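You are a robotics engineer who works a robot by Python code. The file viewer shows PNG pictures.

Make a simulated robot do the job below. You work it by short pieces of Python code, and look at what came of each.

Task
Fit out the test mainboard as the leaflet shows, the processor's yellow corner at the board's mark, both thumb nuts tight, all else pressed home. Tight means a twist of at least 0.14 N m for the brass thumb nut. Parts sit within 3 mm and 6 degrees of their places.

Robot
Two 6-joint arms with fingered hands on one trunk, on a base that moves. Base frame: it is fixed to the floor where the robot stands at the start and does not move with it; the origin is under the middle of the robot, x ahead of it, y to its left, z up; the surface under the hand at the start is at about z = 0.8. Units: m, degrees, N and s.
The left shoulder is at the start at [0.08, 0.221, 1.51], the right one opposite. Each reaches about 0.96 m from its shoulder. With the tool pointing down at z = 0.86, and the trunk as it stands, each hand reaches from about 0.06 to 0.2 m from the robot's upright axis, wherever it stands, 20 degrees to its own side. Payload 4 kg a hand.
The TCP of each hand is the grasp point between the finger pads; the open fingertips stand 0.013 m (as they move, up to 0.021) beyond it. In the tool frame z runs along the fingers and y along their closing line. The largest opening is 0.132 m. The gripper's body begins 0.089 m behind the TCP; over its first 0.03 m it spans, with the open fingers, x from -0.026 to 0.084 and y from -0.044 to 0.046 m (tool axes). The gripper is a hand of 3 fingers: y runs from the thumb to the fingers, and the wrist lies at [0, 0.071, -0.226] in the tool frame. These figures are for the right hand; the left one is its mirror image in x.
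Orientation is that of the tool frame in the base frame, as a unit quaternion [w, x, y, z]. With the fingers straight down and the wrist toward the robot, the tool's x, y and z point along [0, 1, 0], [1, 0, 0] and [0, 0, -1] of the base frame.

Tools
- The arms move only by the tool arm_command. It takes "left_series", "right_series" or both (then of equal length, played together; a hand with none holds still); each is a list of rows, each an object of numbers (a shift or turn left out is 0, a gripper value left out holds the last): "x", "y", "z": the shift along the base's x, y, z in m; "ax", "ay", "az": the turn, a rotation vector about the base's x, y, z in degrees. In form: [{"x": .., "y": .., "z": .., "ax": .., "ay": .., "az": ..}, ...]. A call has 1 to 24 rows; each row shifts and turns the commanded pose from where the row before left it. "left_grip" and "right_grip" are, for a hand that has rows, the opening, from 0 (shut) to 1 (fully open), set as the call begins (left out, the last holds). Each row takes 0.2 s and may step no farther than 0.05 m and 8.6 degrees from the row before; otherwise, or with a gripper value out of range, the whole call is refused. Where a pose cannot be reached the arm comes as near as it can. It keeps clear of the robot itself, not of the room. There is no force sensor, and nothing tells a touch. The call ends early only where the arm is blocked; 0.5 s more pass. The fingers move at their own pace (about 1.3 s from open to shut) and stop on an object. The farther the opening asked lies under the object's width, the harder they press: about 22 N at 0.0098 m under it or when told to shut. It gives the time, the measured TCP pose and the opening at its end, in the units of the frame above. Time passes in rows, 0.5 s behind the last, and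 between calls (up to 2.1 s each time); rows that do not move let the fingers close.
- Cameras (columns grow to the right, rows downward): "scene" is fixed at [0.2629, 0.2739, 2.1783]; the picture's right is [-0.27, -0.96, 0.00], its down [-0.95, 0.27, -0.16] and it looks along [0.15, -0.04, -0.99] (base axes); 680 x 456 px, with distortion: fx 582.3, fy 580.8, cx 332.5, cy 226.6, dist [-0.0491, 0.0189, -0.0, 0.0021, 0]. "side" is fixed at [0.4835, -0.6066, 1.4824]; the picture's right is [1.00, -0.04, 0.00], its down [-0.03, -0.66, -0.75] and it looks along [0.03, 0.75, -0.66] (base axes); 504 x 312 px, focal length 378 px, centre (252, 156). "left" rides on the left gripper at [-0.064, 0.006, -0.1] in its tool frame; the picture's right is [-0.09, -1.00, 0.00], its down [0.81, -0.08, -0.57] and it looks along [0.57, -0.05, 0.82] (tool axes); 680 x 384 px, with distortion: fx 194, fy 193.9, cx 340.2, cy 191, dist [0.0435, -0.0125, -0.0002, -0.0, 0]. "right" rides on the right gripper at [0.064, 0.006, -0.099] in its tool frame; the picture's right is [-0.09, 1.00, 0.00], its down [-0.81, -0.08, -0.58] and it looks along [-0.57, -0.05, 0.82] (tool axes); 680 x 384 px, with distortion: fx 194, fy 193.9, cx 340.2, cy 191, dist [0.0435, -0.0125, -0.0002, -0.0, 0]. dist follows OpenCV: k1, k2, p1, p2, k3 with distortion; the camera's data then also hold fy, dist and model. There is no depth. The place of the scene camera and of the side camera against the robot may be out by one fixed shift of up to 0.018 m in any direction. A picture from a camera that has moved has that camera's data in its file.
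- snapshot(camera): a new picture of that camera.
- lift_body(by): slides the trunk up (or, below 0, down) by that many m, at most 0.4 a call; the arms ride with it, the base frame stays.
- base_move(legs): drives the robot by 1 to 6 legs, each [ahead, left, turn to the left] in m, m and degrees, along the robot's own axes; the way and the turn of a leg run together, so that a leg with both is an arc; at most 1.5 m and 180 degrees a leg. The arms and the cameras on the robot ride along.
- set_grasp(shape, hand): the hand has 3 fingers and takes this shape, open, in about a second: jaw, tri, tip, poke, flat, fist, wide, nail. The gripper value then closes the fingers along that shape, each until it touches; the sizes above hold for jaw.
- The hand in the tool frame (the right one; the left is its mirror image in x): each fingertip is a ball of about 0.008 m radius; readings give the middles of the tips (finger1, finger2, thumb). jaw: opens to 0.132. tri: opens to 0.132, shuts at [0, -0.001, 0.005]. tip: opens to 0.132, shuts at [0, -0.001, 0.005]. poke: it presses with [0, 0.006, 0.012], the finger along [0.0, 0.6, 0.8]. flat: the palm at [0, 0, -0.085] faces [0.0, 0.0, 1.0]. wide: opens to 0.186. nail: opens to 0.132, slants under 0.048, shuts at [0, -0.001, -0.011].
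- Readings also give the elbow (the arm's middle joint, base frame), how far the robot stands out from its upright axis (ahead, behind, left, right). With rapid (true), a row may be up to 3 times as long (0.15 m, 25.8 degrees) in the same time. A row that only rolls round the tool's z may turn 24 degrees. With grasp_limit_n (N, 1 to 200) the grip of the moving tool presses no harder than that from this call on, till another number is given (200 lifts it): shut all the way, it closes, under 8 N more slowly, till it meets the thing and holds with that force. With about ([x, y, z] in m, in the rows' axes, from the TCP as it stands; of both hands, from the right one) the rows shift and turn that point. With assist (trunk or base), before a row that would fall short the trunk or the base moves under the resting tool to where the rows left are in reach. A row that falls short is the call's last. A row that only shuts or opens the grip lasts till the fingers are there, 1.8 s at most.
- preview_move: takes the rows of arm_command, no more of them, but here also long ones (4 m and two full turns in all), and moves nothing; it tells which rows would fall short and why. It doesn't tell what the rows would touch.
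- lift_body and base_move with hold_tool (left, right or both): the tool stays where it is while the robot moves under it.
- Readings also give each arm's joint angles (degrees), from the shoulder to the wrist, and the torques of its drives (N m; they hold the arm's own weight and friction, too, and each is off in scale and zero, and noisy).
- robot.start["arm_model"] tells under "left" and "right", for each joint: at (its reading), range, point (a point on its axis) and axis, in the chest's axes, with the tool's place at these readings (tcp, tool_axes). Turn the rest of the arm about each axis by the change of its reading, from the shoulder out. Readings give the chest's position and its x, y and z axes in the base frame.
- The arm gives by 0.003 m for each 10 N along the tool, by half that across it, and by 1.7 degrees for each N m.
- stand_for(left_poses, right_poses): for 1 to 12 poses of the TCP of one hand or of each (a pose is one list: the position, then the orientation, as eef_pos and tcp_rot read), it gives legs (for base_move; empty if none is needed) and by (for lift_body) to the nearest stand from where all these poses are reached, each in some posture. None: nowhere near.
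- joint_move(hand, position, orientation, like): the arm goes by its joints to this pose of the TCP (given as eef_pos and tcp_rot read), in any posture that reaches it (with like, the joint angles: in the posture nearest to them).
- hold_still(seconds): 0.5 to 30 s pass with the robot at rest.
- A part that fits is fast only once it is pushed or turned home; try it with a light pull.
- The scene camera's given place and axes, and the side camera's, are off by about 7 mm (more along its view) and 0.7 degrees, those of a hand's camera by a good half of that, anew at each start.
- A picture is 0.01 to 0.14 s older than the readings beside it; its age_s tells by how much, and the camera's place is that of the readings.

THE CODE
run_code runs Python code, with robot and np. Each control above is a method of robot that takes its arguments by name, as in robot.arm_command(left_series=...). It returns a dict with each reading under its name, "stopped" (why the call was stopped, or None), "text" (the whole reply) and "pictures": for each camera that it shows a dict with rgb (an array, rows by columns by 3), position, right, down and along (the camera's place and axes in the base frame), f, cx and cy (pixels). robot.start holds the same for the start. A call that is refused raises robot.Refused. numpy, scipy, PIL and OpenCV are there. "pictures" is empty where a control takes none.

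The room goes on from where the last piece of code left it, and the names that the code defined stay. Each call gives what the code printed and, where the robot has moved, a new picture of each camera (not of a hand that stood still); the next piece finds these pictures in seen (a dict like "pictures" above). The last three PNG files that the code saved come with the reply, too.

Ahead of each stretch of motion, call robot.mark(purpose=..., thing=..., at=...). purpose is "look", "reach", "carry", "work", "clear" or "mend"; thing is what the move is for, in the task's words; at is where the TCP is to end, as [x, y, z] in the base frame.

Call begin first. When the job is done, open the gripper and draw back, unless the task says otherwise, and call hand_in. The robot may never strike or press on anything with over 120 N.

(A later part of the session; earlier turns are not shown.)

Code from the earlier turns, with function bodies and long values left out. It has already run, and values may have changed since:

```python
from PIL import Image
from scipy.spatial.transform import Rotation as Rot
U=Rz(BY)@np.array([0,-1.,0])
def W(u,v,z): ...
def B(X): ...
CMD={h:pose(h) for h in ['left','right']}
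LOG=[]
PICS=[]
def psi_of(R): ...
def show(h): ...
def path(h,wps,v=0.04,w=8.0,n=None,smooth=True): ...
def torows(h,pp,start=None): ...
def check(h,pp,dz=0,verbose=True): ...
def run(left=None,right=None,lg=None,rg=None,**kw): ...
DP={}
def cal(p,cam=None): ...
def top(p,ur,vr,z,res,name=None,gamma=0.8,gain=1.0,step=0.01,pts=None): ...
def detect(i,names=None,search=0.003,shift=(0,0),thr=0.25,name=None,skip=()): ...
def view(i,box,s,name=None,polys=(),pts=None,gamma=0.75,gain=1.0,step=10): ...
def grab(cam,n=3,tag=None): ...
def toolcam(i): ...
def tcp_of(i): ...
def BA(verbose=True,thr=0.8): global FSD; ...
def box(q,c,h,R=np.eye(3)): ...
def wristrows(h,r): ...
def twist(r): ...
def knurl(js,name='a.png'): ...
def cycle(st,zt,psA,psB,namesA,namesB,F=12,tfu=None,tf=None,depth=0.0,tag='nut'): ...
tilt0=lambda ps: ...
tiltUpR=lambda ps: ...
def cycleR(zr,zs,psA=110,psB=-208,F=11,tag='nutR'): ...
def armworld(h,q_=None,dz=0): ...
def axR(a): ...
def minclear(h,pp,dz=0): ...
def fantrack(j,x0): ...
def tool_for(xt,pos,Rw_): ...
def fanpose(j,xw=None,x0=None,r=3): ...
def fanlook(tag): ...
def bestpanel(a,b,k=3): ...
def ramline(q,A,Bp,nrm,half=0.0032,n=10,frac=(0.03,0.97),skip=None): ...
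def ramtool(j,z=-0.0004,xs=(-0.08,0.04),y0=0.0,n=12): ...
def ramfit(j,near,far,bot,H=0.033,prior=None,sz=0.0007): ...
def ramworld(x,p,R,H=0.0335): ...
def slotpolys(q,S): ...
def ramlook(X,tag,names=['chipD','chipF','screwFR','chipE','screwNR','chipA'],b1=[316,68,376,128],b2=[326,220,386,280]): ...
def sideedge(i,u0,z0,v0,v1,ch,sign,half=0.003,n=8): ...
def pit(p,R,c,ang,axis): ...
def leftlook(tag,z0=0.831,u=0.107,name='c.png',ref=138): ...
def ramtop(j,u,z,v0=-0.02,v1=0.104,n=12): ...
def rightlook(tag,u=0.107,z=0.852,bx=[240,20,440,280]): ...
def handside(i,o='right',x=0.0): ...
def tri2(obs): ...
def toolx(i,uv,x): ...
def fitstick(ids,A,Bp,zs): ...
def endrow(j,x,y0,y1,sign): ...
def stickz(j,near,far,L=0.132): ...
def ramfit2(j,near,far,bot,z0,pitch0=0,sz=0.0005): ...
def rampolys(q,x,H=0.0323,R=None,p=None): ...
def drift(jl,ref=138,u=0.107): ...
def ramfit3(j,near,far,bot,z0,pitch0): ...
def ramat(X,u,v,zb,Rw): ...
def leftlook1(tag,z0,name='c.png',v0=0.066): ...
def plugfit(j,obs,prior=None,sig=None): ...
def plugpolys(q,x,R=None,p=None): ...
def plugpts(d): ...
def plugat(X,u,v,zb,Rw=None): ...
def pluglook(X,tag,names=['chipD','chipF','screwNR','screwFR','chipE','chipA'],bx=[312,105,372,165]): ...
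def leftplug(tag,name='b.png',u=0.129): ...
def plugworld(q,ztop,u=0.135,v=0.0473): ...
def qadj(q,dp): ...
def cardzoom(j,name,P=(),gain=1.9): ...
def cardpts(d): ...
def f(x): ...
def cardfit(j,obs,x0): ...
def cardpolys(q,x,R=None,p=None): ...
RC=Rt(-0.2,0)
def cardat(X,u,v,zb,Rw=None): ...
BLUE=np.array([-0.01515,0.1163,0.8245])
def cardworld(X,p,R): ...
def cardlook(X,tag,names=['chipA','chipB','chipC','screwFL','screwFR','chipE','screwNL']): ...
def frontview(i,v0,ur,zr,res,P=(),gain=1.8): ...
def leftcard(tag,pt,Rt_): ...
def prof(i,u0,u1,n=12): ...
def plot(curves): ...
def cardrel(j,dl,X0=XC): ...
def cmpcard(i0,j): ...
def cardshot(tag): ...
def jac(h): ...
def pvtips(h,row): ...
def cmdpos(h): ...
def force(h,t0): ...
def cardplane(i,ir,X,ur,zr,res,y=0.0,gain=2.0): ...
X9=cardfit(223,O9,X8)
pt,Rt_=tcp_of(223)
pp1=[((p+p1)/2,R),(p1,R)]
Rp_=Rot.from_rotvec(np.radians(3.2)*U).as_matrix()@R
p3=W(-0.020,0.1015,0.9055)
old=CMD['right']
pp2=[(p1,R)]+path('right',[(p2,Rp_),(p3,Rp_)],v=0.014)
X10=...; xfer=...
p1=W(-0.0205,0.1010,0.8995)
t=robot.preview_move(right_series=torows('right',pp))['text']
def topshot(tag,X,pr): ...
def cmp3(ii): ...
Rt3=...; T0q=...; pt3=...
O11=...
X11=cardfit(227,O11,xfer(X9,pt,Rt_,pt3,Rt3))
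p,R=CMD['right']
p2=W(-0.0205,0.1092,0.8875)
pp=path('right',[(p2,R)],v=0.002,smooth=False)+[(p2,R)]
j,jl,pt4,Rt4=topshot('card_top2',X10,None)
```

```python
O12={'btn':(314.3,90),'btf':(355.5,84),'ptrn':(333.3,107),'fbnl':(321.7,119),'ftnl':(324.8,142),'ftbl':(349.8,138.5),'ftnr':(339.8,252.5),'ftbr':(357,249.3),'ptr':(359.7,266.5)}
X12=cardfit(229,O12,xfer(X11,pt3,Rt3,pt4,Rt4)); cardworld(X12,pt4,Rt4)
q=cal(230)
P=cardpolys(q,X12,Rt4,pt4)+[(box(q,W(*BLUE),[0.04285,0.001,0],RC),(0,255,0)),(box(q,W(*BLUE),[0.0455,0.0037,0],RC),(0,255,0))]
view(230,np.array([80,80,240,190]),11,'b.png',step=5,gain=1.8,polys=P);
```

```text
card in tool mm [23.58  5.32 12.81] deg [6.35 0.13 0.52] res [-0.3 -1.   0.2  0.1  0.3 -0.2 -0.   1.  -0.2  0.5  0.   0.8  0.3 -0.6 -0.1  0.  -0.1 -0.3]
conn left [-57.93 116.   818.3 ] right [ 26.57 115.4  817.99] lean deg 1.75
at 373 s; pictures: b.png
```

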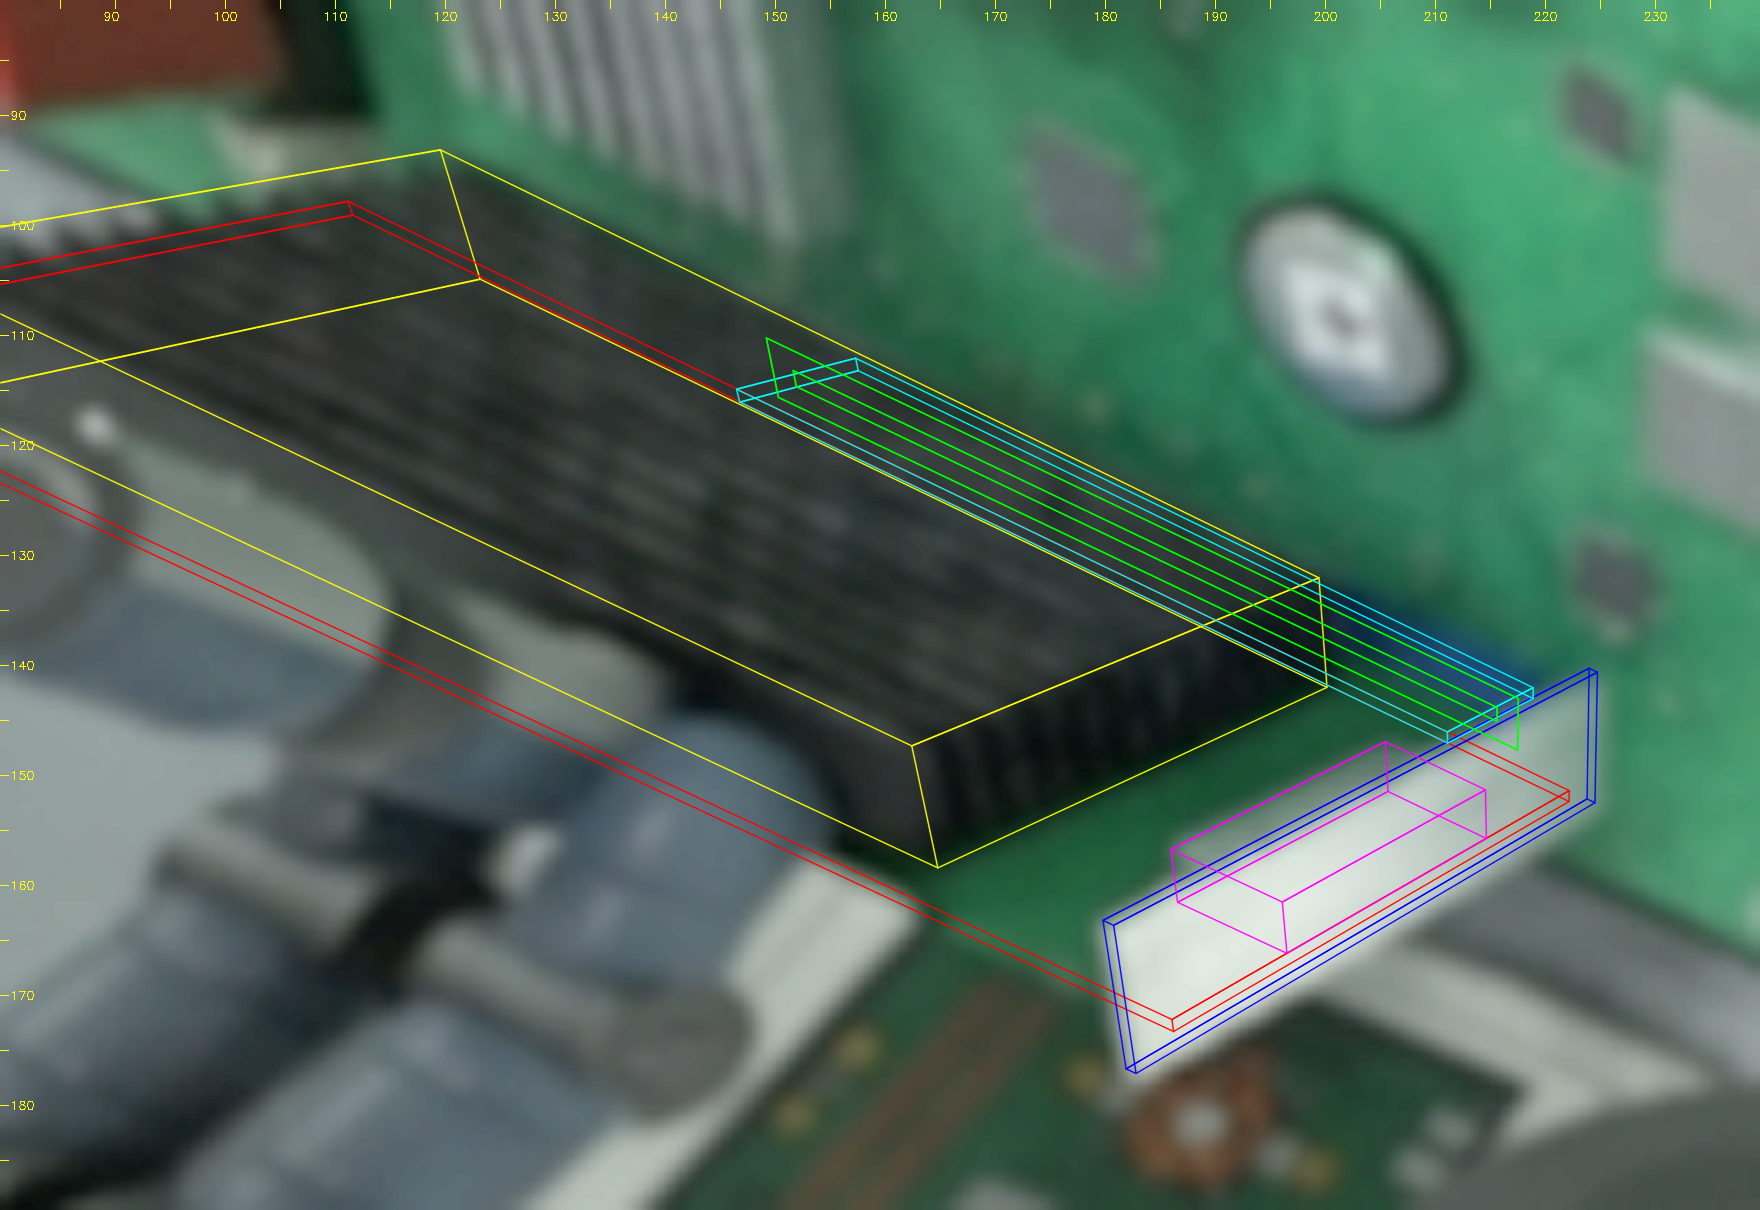

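```python
p,R=CMD['right']
p2=W(-0.0195,0.1068,0.8828)
pp=path('right',[(p2,R)],v=0.0018,smooth=False)+[(p2,R)]
robot.mark(purpose='work',thing='graphics card',at=[float(x) for x in p2])
r=run(right=pp); show('right'); force('right',T0q)
j,jl,pt5,Rt5=topshot('card_top3',X10,None); cmp3((229,j))
```

```text
right t 374.1 uvz [-0.0213  0.1091  0.8929] psi 0.1 zax [-0.0029  0.0836] w 0.0 
   meas-cmd mm [-1.8  2.3 10.1] rot [ 0.36 -0.11  0.01] q [-29.9, 22.0, 0.0, 58.8, 17.9, -111.3, 31.7] tq [2.09, 4.03, 1.96, -0.48, -1.31, 0.99, -0.06] 
   tips [[0.0114, 0.0001, 0.0031], [-0.0122, 0.0005, 0.0031], [-0.0001, -0.0015, 0.0009]] chest [0.204, -0.0059, 1.5487]
F uvz [  2.1  -0.4 -31.9] res [-0.2 -1.2  2.  -0.5  0.5 -0.1]
231 right chipB(0.1,-0.1|0.04) chipC(-0.4,-0.3|0.11) screwFL(0.2,-0.5|0.00) screwFR(-0.8,-0.7|0.03)
231 232 tcp [-21.7373 109.1921 893.589 ] cmd [-19.5 106.8 882.8]
at 374 s; pictures: scene, side, a.png, b.png, c.png
```

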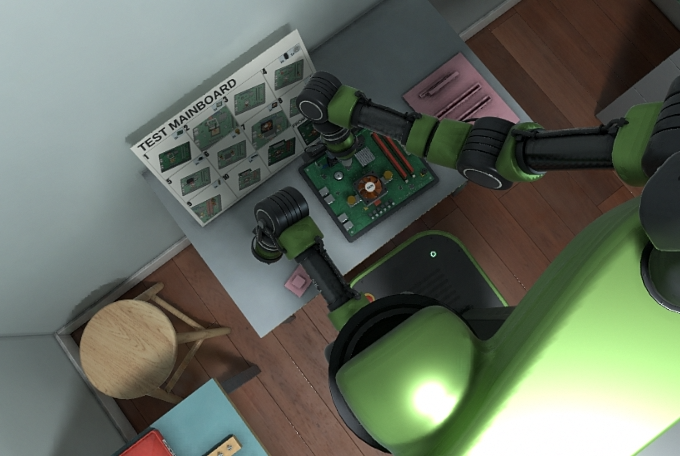

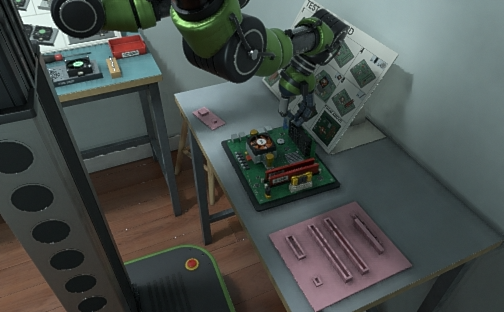

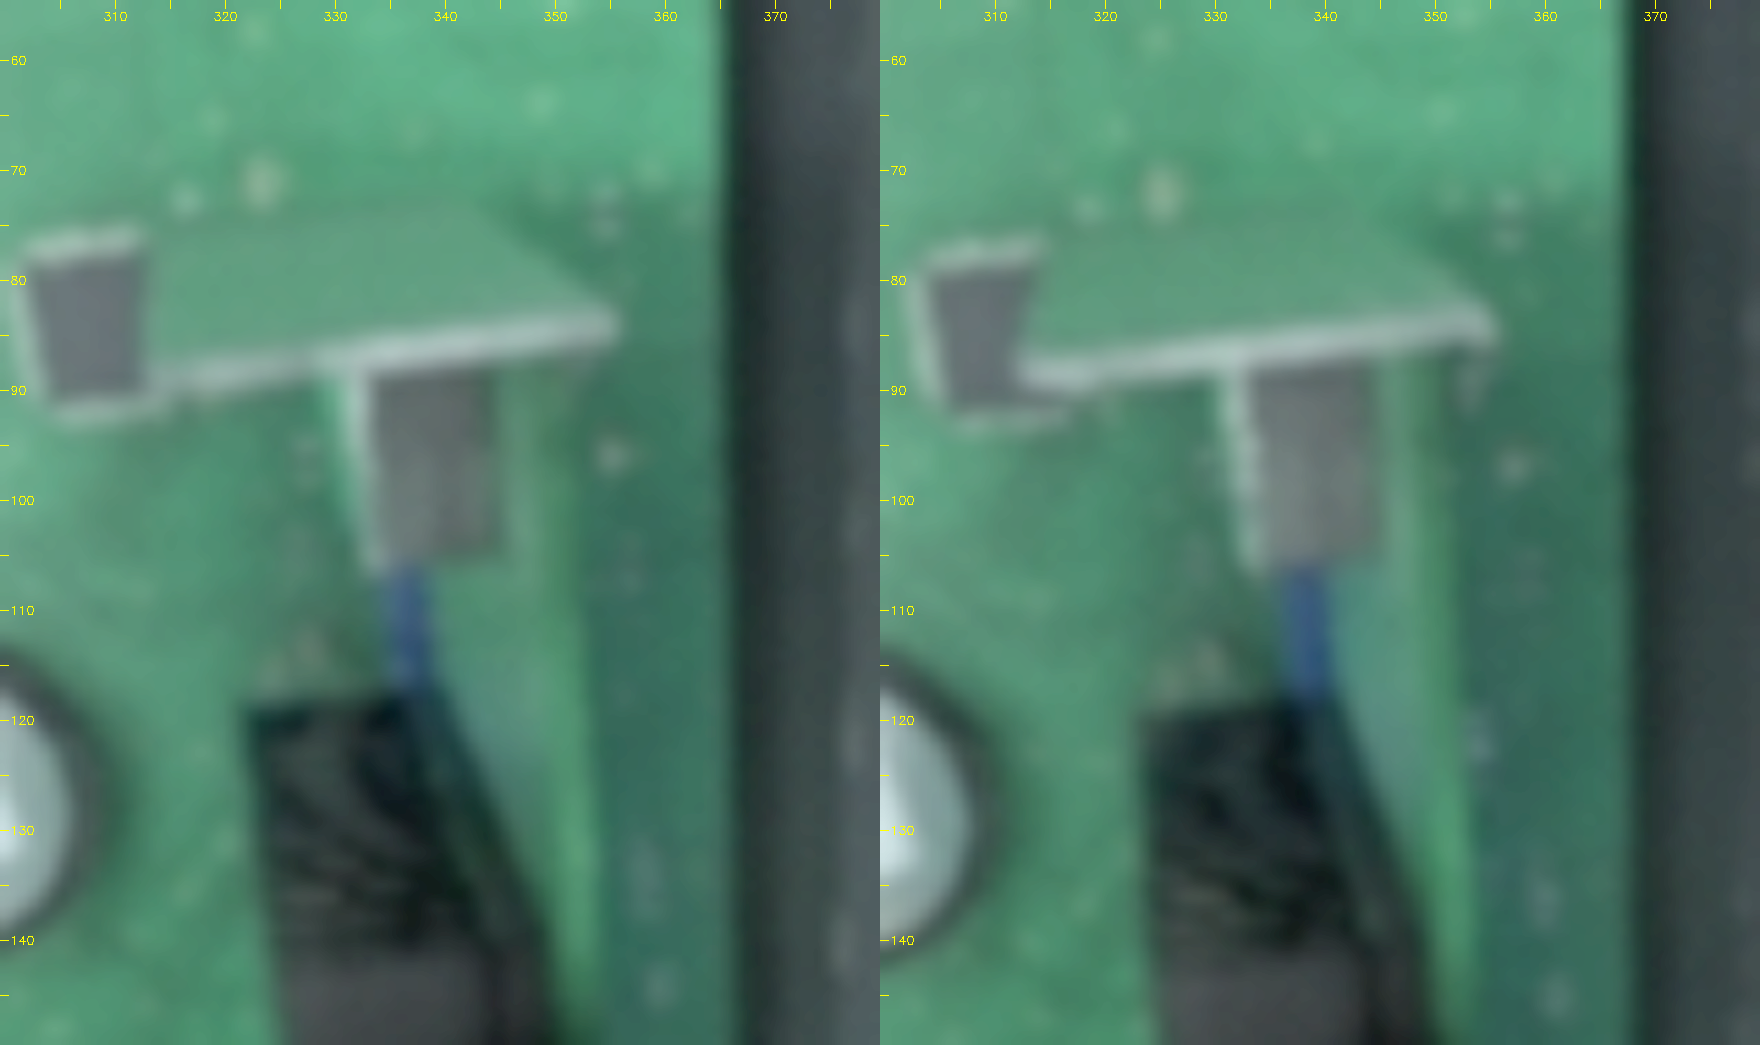

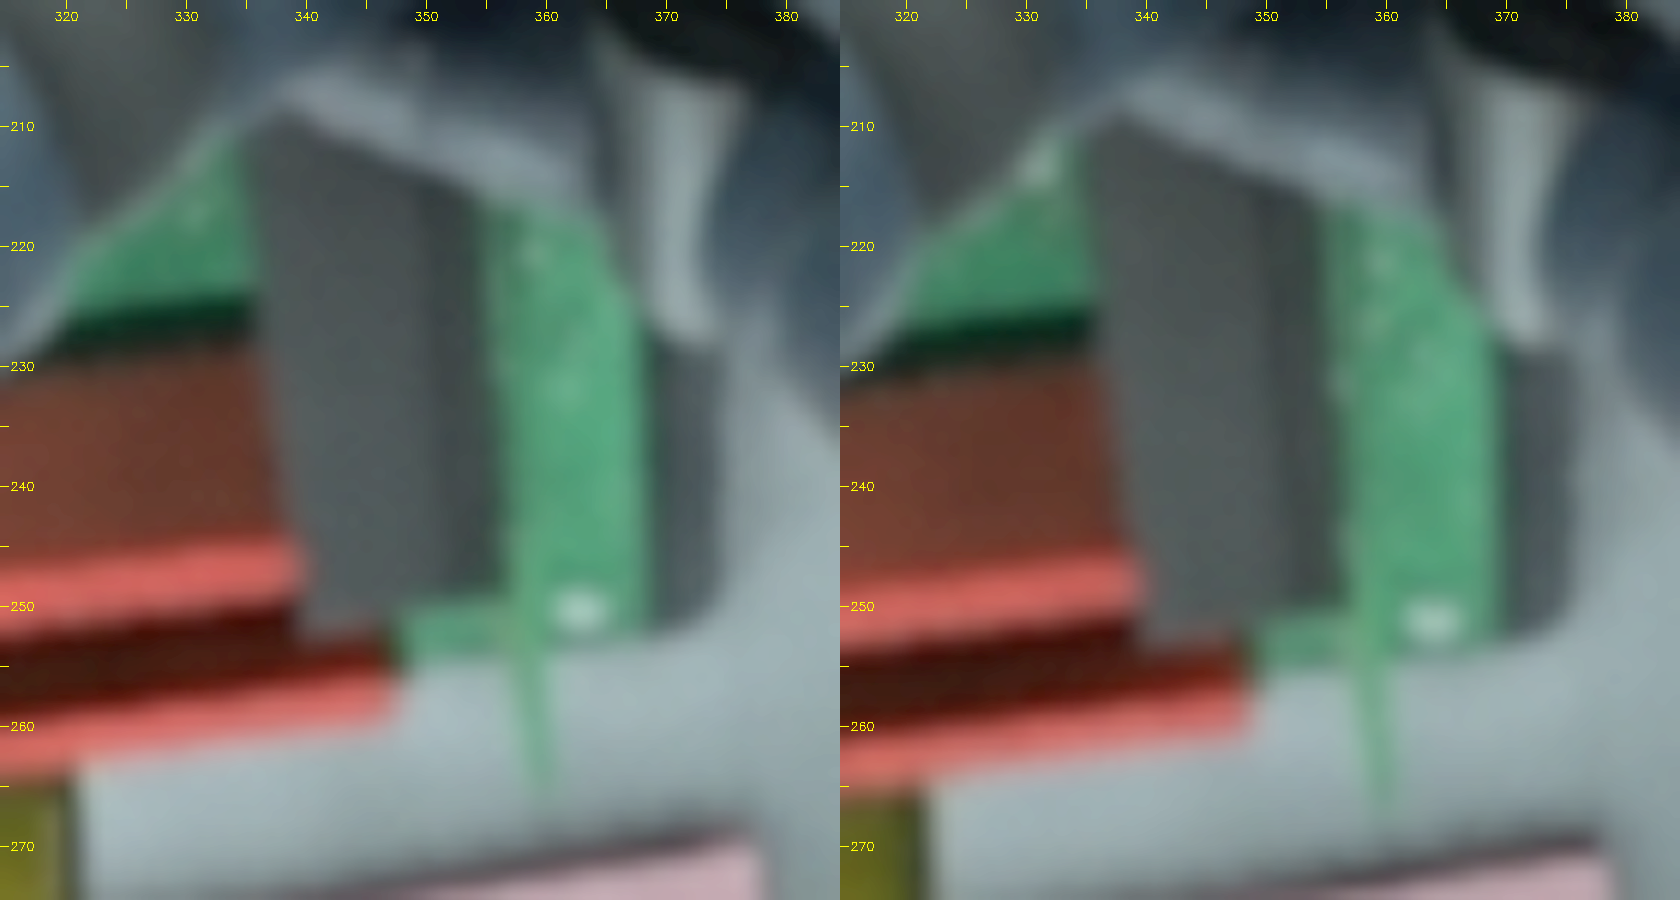

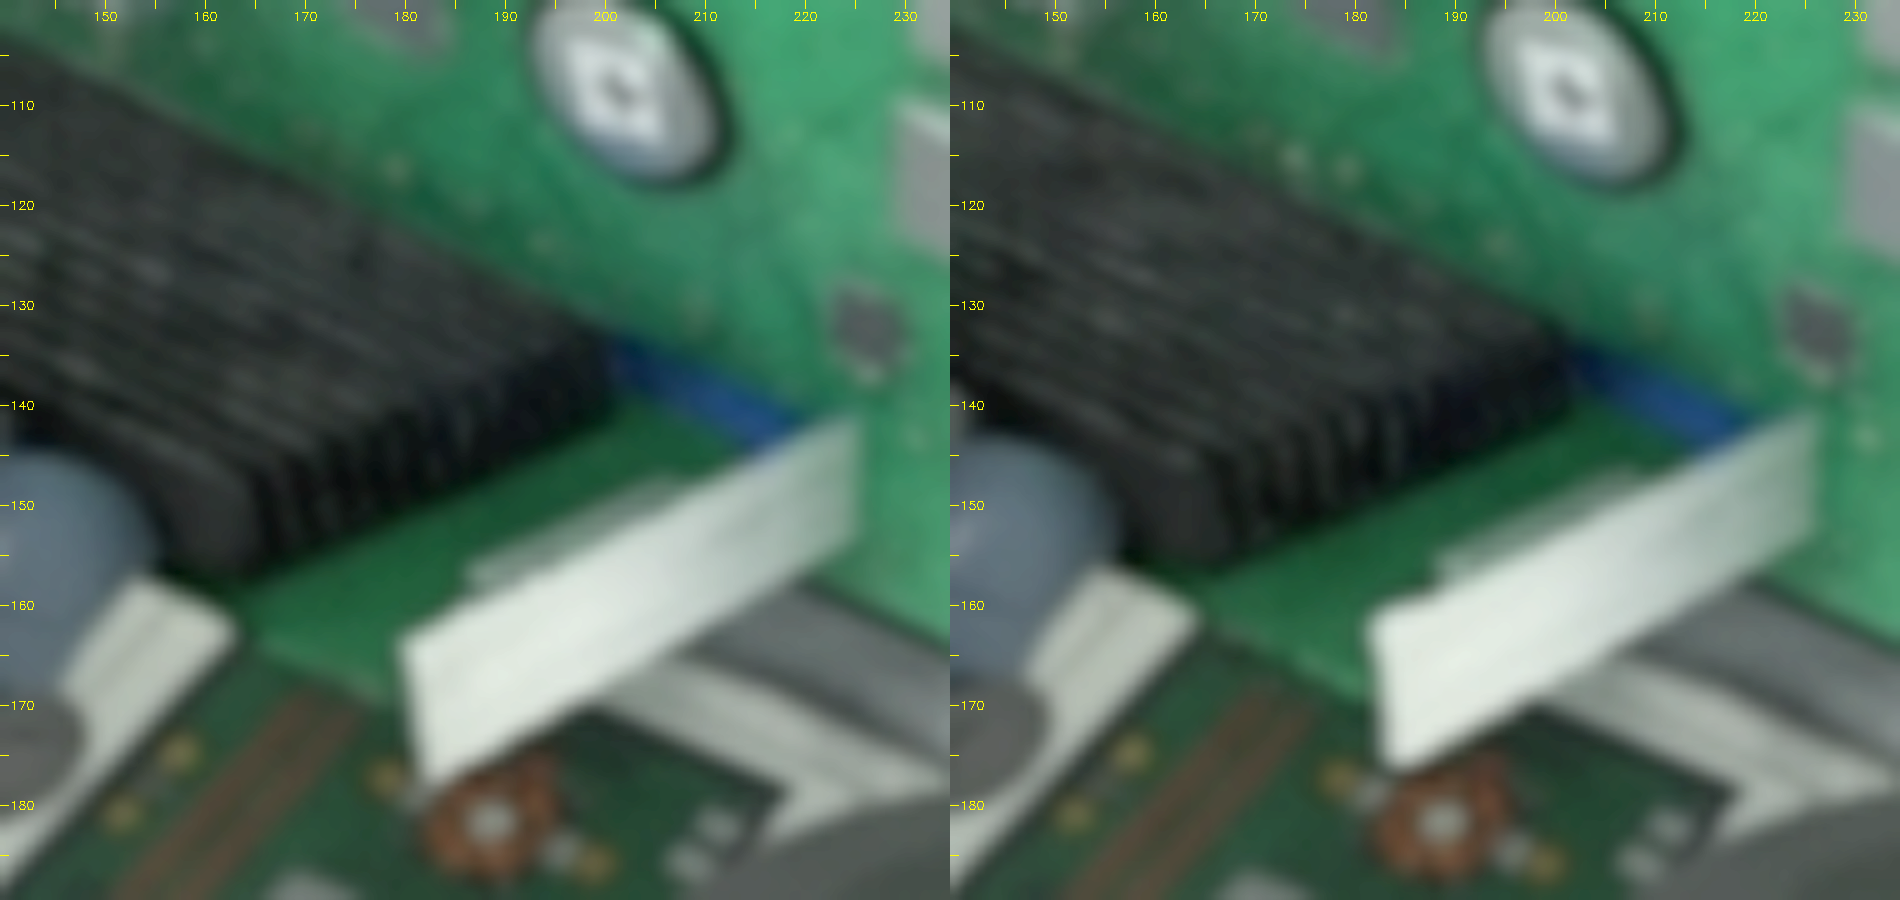

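```python
O13={'btn':(313.2,89.5),'btf':(354.8,83.8),'ptrn':(333,106.8),'fbnl':(323,119.3),'ftnl':(324.7,141.8),'ftbl':(349.3,138.5),'ftnr':(339.7,253.3),'ftbr':(357,250.2),'ptr':(359.7,267.5)}
X13=cardfit(231,O13,X12); cardworld(X13,pt5,Rt5)
# the slot's floor, from earlier pictures of the empty slot
ims=[top(i,(-0.068,0.04),(0.106,0.126),0.8245,0.00008,gain=1.6,step=0.005) for i in (42,43,124,193)]
Image.fromarray(np.vstack(ims)).save('a.png')
```

```text
card in tool mm [23.68  5.17 12.57] deg [ 5.12 -0.35  0.47] res [-0.2 -0.9 -0.  -0.1  0.6 -0.1 -0.2  0.9 -0.5  0.6  0.3  0.8  0.3 -0.8 -0.1  0.  -0.1 -0.2]
conn left [-58.14 115.87 817.17] right [ 26.36 115.38 817.53] lean deg 0.30
at 374 s; pictures: a.png
```

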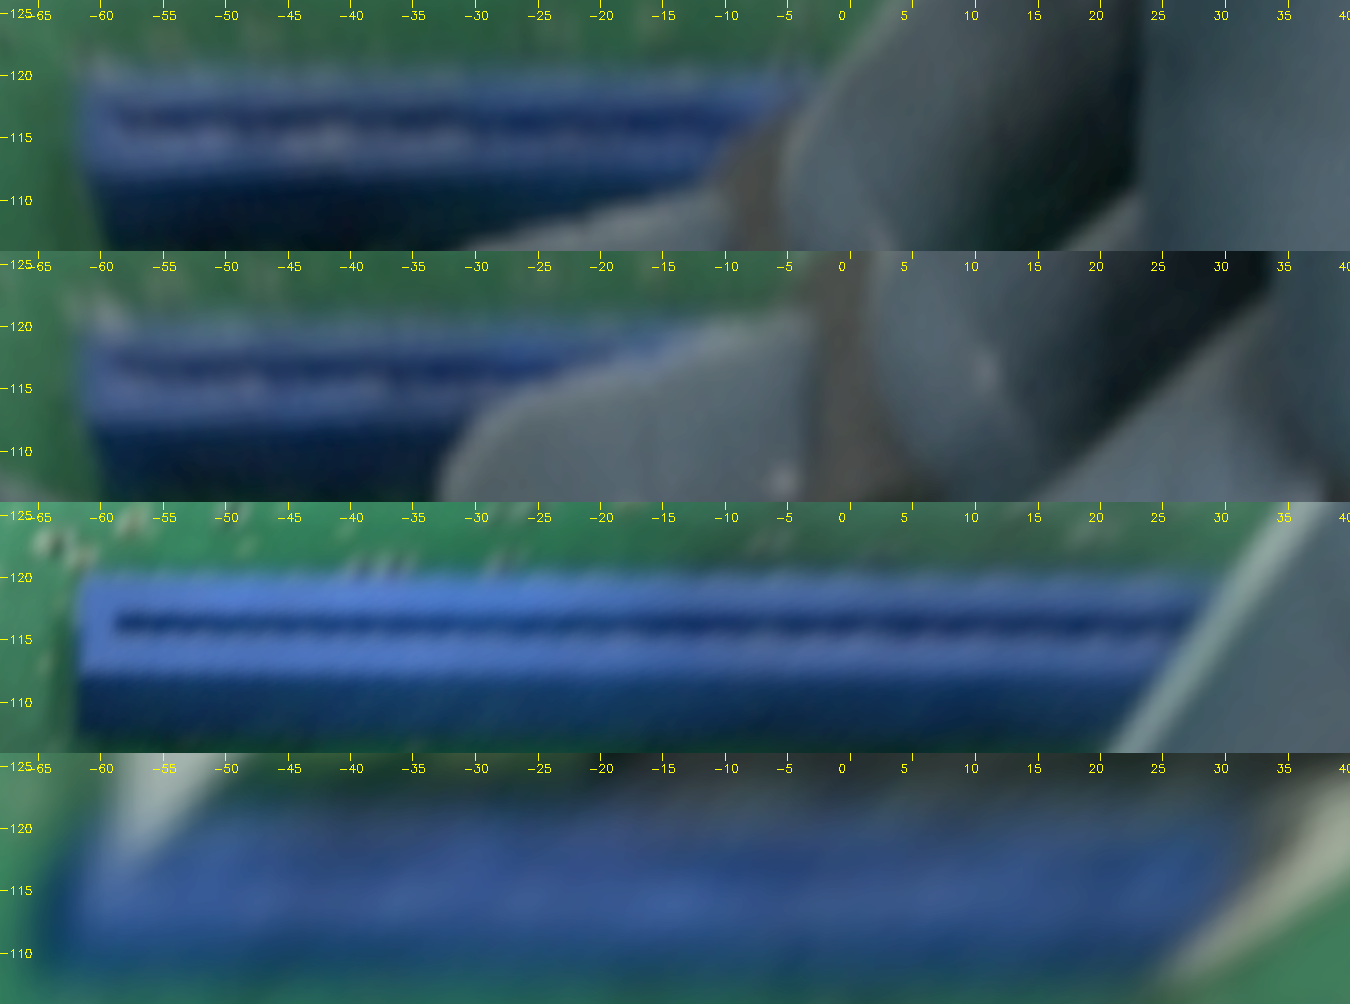

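```python
p,R=CMD['right']
p2=W(-0.0182,0.1061,0.8797)
pp=path('right',[(p2,R)],v=0.0018,smooth=False)+[(p2,R)]
robot.mark(purpose='work',thing='graphics card',at=[float(x) for x in p2])
r=run(right=pp); show('right'); force('right',T0q)
j,jl,pt6,Rt6=topshot('card_top4',X10,None); cmp3((231,j)); cardworld(X13,pt6,Rt6)
```

```text
right t 375.0 uvz [-0.0213  0.1085  0.8926] psi 0.1 zax [-0.004   0.0853] w 0.0 
   meas-cmd mm [-3.1  2.4 12.9] rot [ 0.46 -0.18 -0.05] q [-29.8, 21.8, 0.0, 59.1, 17.9, -111.2, 31.5] tq [3.05, 1.39, 1.74, -2.39, -1.94, 0.86, 0.08] 
   tips [[0.0114, 0.0001, 0.0031], [-0.0122, 0.0005, 0.0031], [-0.0001, -0.0015, 0.0009]] chest [0.2042, -0.007, 1.5487]
F uvz [  4.5  -0.2 -36.5] res [-0.2 -1.   1.8 -0.5  0.5 -0.1]
233 right chipB(-0.5,0.5|0.04) chipC(-0.8,0.3|0.10) screwFL(-0.4,0.2|0.01) screwFR(-1.4,0.1|0.01)
233 234 tcp [-21.8108 108.6843 893.3355] cmd [-18.2 106.1 879.7]
conn left [-58.26 115.47 816.95] right [ 26.23 114.93 817.25] lean deg 0.24
at 375 s; pictures: scene, side, a.png, b.png, c.png
```

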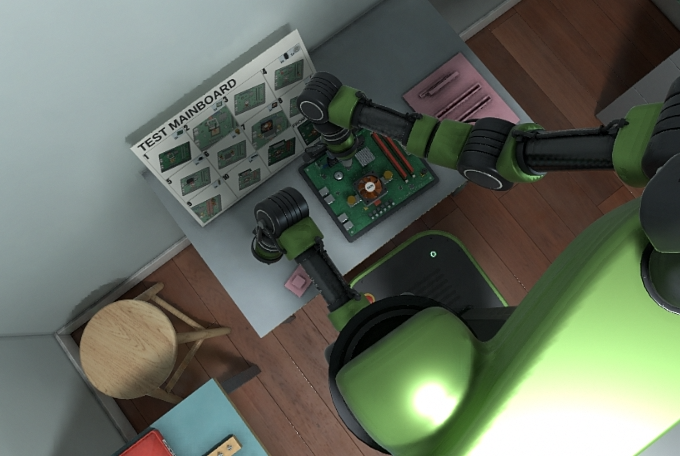

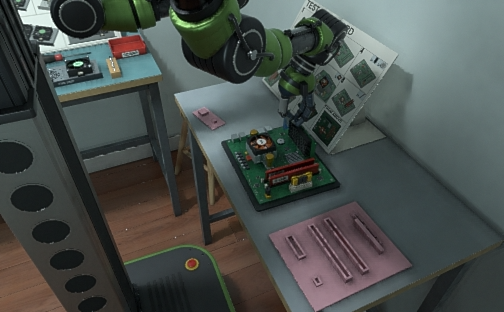

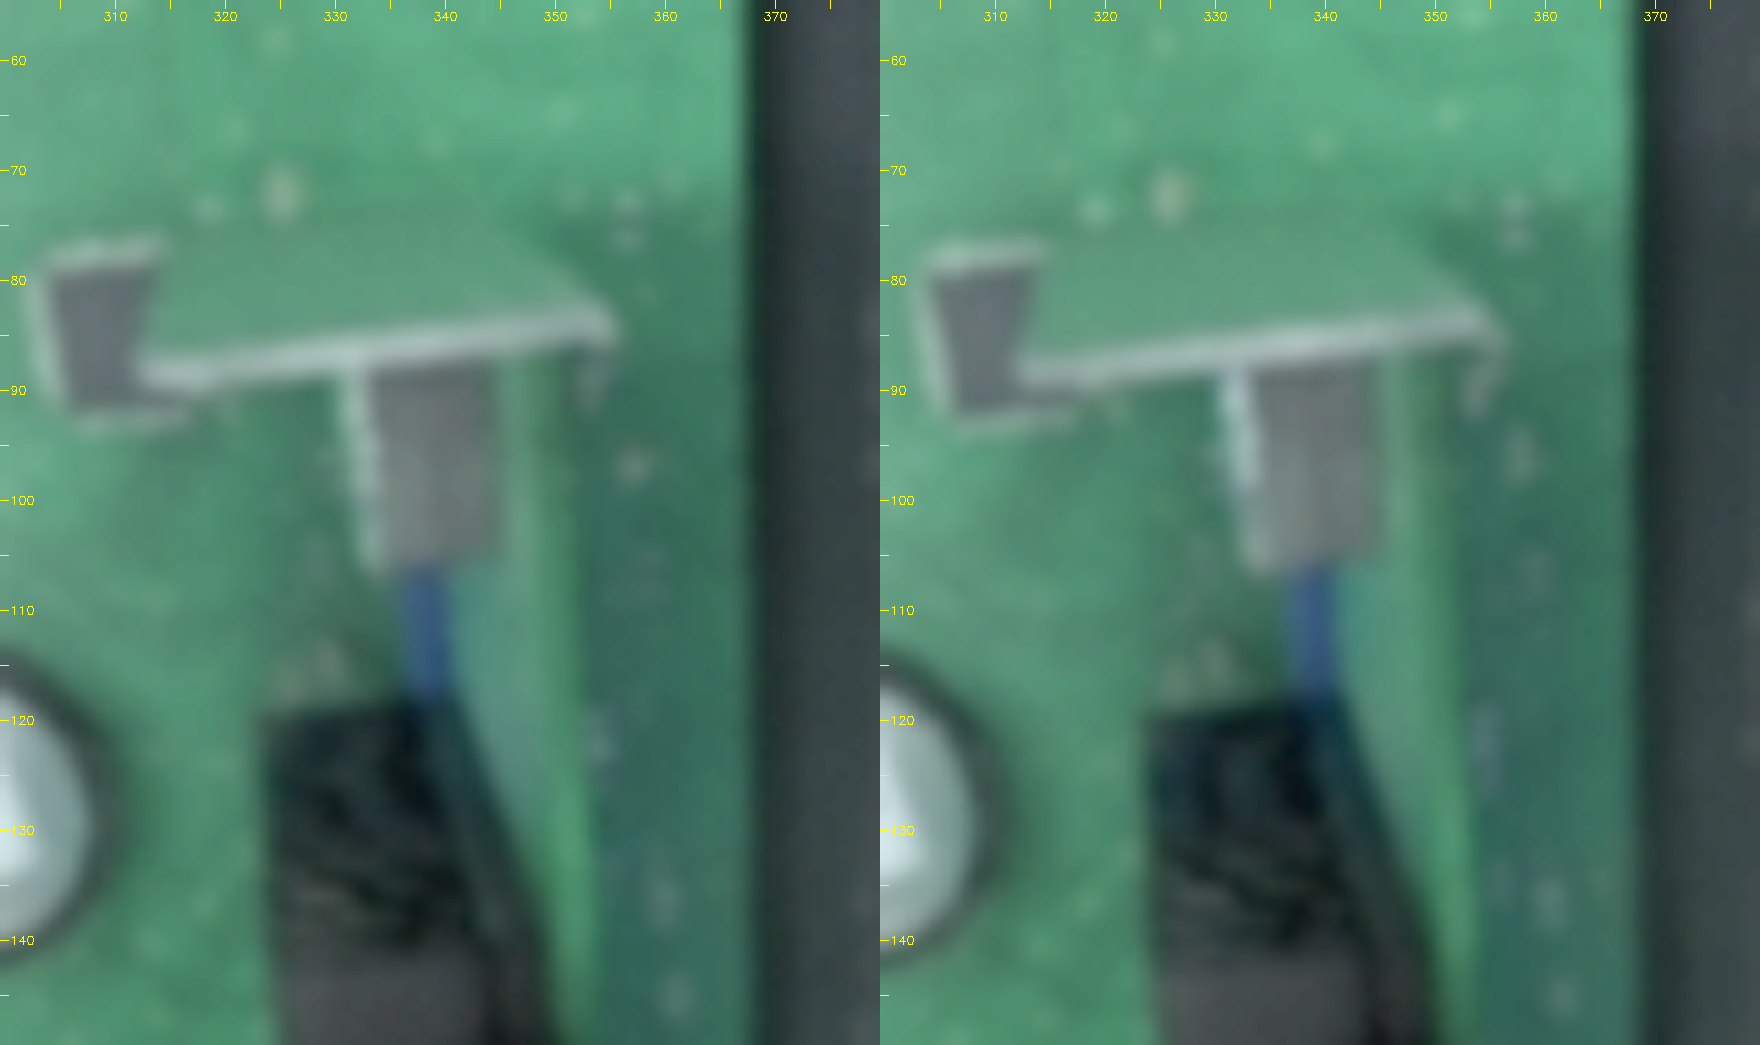

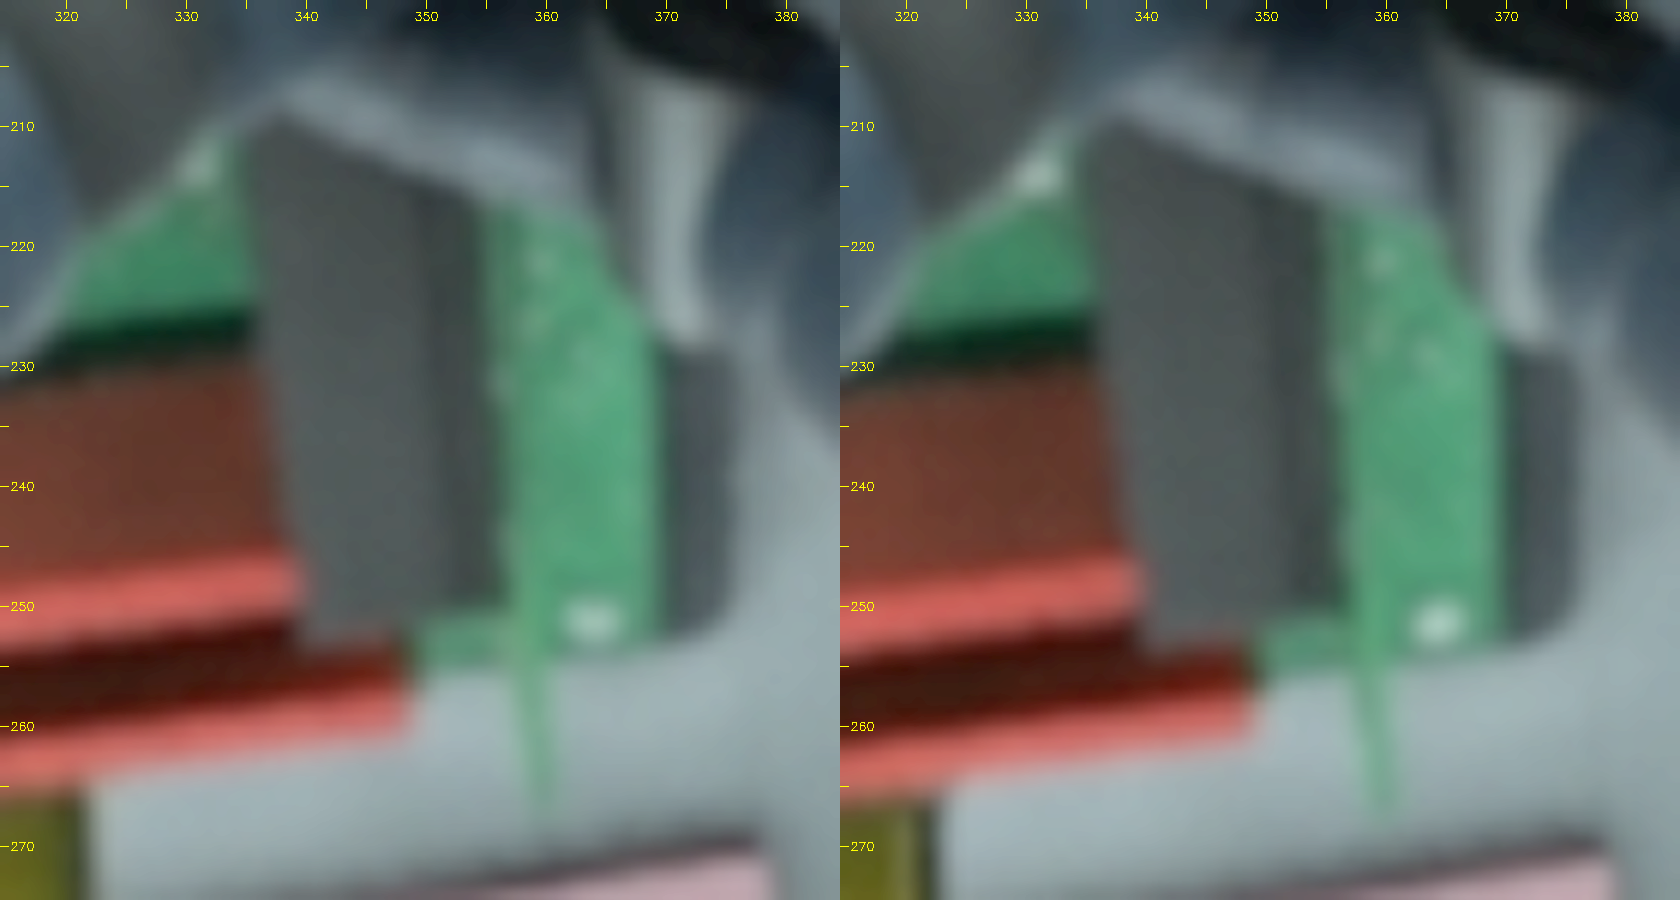

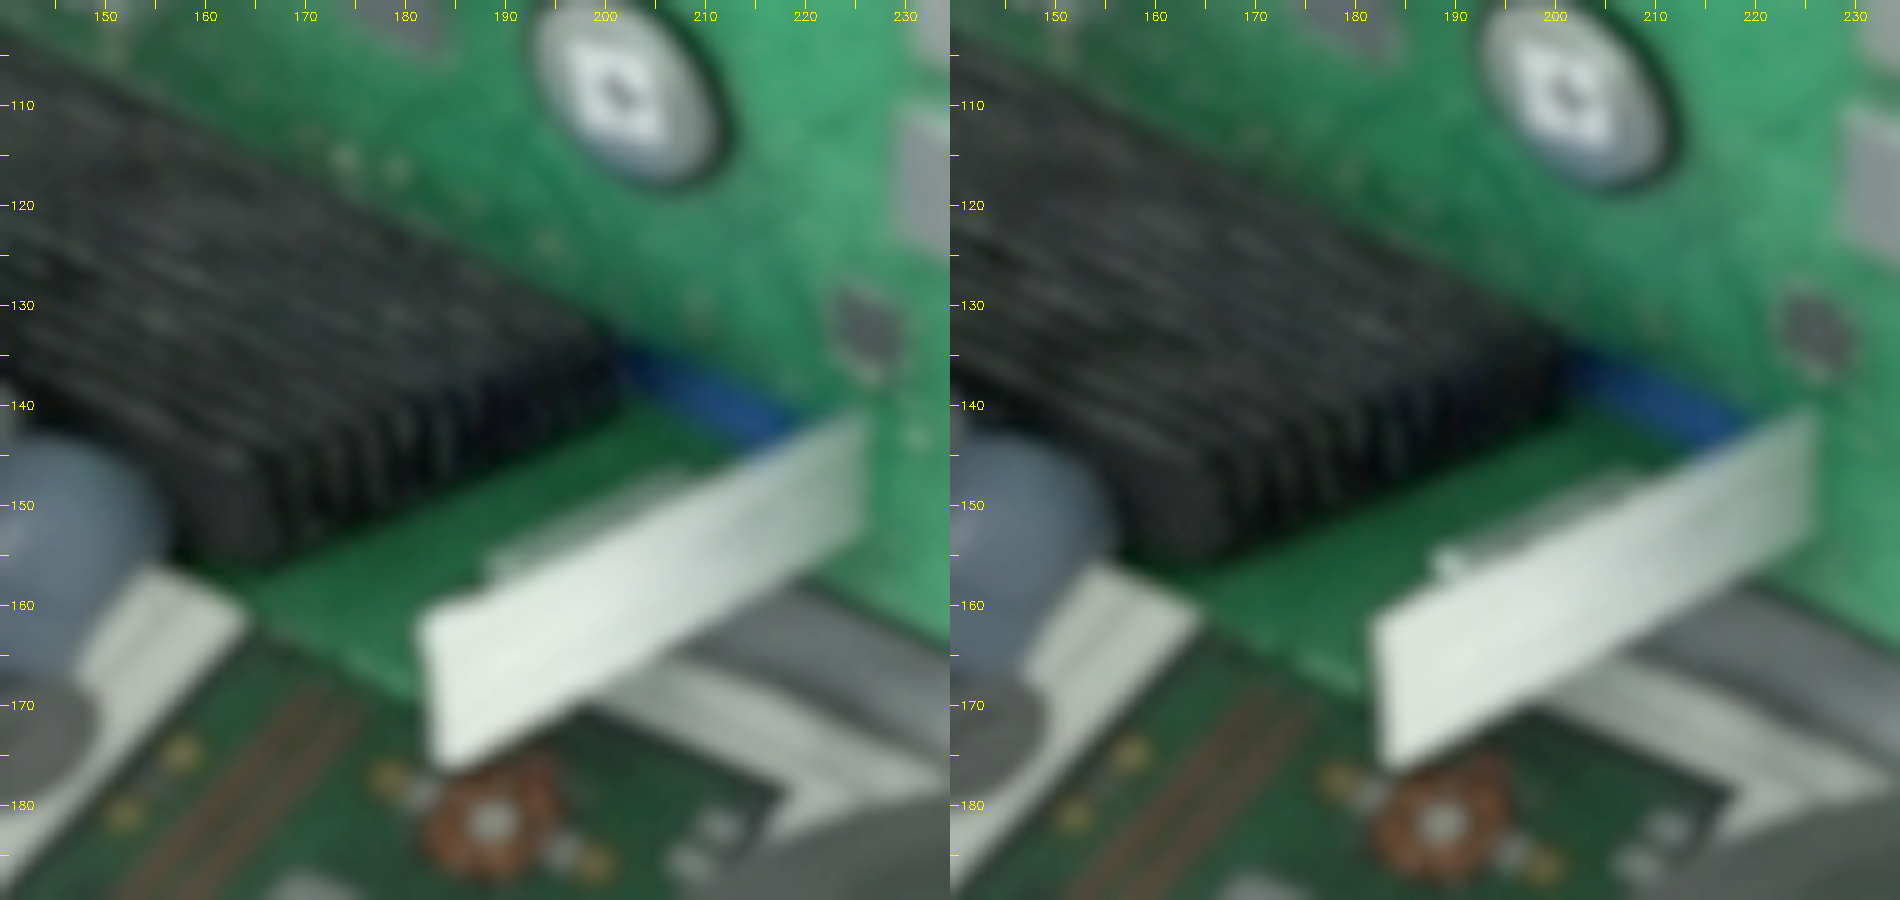

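```python
print([k for k in PICS[186].keys()])
for i in range(126,190):
    p_=PICS[i]
    if p_.get('cam') in('right',):
        try:
            a,b=tcp_of(i); print(i,p_['cam'],p_.get('tag'),np.round(B(a)*1e3,1),'psi %.0f'%psi_of(b), p_.get('time',p_.get('t')))
        except Exception as e: print(i,p_.get('tag'),e)
    else: print(i,p_.get('cam'),p_.get('tag'))
print()
for L in LOG:
    if 235<L.get('time',0)<335 and 'right_eef_pos' in L:
        b=B(np.array(L['right_eef_pos']))*1e3
        if 60<b[0]<150 and b[2]<890: print(L['time'],np.round(b,1),'w',L['right_width'],'tq',L['right_joint torques'])
```

```text
['position', 'right', 'down', 'along', 'f', 'cx', 'cy', 'fy', 'dist', 'model', 'age_s', 'rgb', 'cam', 'st', 'tag', 'id', 'pos0', 'R0']
126 right ramA hover [294.5  19.6 857.8] psi 2 None
127 right ramA around [293.1  18.5 836.7] psi 3 None
128 scene None
129 side None
130 right ramA gripped [293.2  18.6 836.6] psi 3 None
131 right ramA lifted [291.4  17.4 867.4] psi 3 None
132 right ramA lifted2 [291.4  17.4 867.4] psi 3 None
133 right ramA hover [105.7  19.5 873. ] psi 90 None
134 left ramA hover
135 side ramA hover
136 right ramA low [106.6  20.9 859.7] psi 90 None
137 right ramA in [107.2  21.  853.4] psi 90 None
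138 left ramA in
139 side ramA in
140 right ramA in2 [106.8  21.  852.4] psi 90 None
141 left ramA in2
142 right ramA in3 [107.   20.6 850.9] psi 90 None
143 left ramA in3
144 right ramA unloaded [107.2  20.6 851.5] psi 90 None
145 left ramA unloaded
146 right ramA lifted bit [107.3  20.8 855.4] psi 90 None
147 left ramA lifted bit
148 right ramA far dip [106.8  21.1 854.1] psi 90 None
149 left ramA far dip
150 right ramA push [106.7  21.7 850.8] psi 90 None
151 left ramA push
152 right ramA released [107.7  49.3 869.7] psi 90 None
153 left ramA released
154 right ramA press1 [104.7  50.2 863.1] psi 90 None
155 left ramA press1
156 right ramA press2 [105.5   1.1 862.5] psi 90 None
157 left ramA press2
158 right at ramB [306.5  58.9 837.5] psi 3 None
159 left ramA done
160 right ramB gripped [306.3  58.9 837.4] psi 3 None
161 right ramB lifted [306.   57.6 866.2] psi 3 None
162 right ramB hover [ 85.5  34.5 876. ] psi 89 None
163 left ramB hover
164 right ramB low [ 85.4  36.6 858.1] psi 89 None
165 left ramB low
166 right ramB pushed [ 84.8  37.1 853. ] psi 90 None
167 left ramB pushed
168 right ramB released [ 86.4  43.9 870.1] psi 89 None
169 left ramB released
170 right ramB press1 [ 84.4  42.7 859.7] psi 90 None
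171 left ramB press1
172 right ramB righted [ 87.8  42.8 860.3] psi 90 None
173 left ramB righted
174 right at plug [276.8 -37.6 841.5] psi 3 None
175 left ramB done
176 side rams done
177 right plug gripped [277.7 -37.2 840.6] psi 3 None
178 right plug gripped [277.7 -37.2 840.6] psi 3 None
179 right plug lifted [277.  -36.6 863.1] psi 3 None
180 right plug hover [134.6  48.4 873. ] psi 90 None
181 left plug hover
182 right plug in [134.6  49.  860.1] psi 90 None
183 left plug in
184 right plug released [134.9  47.2 878.3] psi 90 None
185 left plug released
186 right plug pressed [135.7  45.9 867.9] psi 90 None
187 left plug pressed
188 right at card [293.3 118.8 865.7] psi 3 None
189 left plug done

256.9 [107.7 315.8 846.9] w 0.0768 tq [1.79, 25.66, 2.17, 7.47, -0.22, 0.71, -0.09]
258.7 [106.4 317.1 814.7] w 0.0711 tq [2.11, 22.87, 1.37, 6.53, -0.23, 0.06, -0.29]
260.1 [107.6 315.5 815.8] w 0.056 tq [1.67, 25.22, 1.78, 6.9, -0.33, 0.91, -0.14]
282.7 [105.5  19.9 873.1] w 0.0026 tq [1.21, 10.6, 2.19, 6.85, -0.65, -0.37, -0.19]
284.0 [107.6  21.1 859.8] w 0.0026 tq [1.56, 10.29, 1.93, 6.62, -0.51, -0.47, -0.06]
285.1 [106.8  20.9 852.8] w 0.0027 tq [1.53, 10.06, 2.06, 6.32, -0.67, -0.12, -0.14]
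286.1 [106.   21.2 852.2] w 0.0028 tq [2.24, 7.75, 2.77, 4.44, -0.05, -0.06, -0.18]
287.4 [106.8  19.7 850.3] w 0.0034 tq [1.84, 6.15, 1.91, 3.13, 0.09, -0.17, -0.28]
288.3 [107.   21.6 851.6] w 0.0033 tq [1.81, 8.93, 1.99, 7.09, -0.48, -1.1, -0.28]
289.1 [107.4  20.7 855.9] w 0.0033 tq [1.97, 9.52, 2.37, 7.51, -0.62, -0.41, -0.29]
290.0 [107.5  22.  853.1] w 0.0033 tq [1.74, 10.45, 2.21, 6.32, -0.37, -0.35, -0.19]
291.1 [105.9  22.8 850.9] w 0.0033 tq [1.97, 8.98, 2.35, 3.94, -0.2, 0.71, -0.04]
293.0 [109.   49.7 869.1] w 0.0164 tq [2.1, 12.35, 2.03, 7.13, -0.69, -0.5, -0.25]
294.8 [105.2  50.9 862.2] w 0.0001 tq [2.27, 2.57, 2.57, 1.91, 0.08, -0.11, -0.19]
297.2 [105.2   1.  862.2] w 0.0001 tq [2.44, -0.55, 2.28, 0.89, 0.12, 0.18, -0.16]
298.2 [106.5   0.4 873.7] w 0.0001 tq [2.25, 9.09, 1.85, 6.56, -0.57, -0.58, -0.17]
308.2 [ 85.5  34.5 875.7] w 0.0039 tq [1.91, 12.37, 1.98, 6.38, -0.49, -0.49, -0.2]
309.6 [ 85.1  37.4 857.6] w 0.0039 tq [1.96, 12.2, 2.0, 6.71, -0.47, -0.55, -0.14]
310.9 [ 85.3  37.4 852.9] w 0.004 tq [2.85, 7.7, 2.55, 3.72, -0.24, -0.02, -0.13]
311.6 [ 85.1  37.3 853.2] w 0.004 tq [1.39, 9.18, 2.85, 5.76, -0.13, -0.57, -0.28]
313.6 [ 86.2  44.5 869.1] w 0.0095 tq [1.78, 12.63, 2.22, 6.91, -0.61, -0.52, -0.25]
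315.2 [ 84.4  42.9 859.2] w 0.0 tq [2.12, 2.0, 2.72, 1.21, -0.19, -0.36, -0.17]
315.9 [ 87.9  42.2 860.5] w 0.0 tq [2.68, 2.43, 2.08, 1.48, -0.47, -0.49, -0.28]
317.1 [ 88.8  42.4 873.9] w 0.0 tq [1.15, 12.34, 2.38, 6.83, -0.53, -0.55, -0.31]
326.1 [135.3  49.6 872.9] w 0.0076 tq [1.74, 10.31, 2.36, 7.11, -0.51, -0.43, -0.16]
327.7 [135.2  49.3 859. ] w 0.0071 tq [1.94, 8.7, 2.25, 4.21, 0.12, -0.17, -0.26]
328.9 [135.7  47.2 878.2] w 0.0151 tq [1.77, 9.51, 2.04, 6.97, -0.64, -0.66, -0.2]
330.5 [134.9  45.2 867.3] w 0.0059 tq [1.74, 0.8, 1.6, 0.9, 0.25, 0.11, -0.18]
331.5 [135.8  46.3 882.2] w 0.0002 tq [1.66, 9.5, 2.4, 7.59, -0.69, -0.69, -0.26]
at 375 s; pictures: none, as the robot has not moved
```

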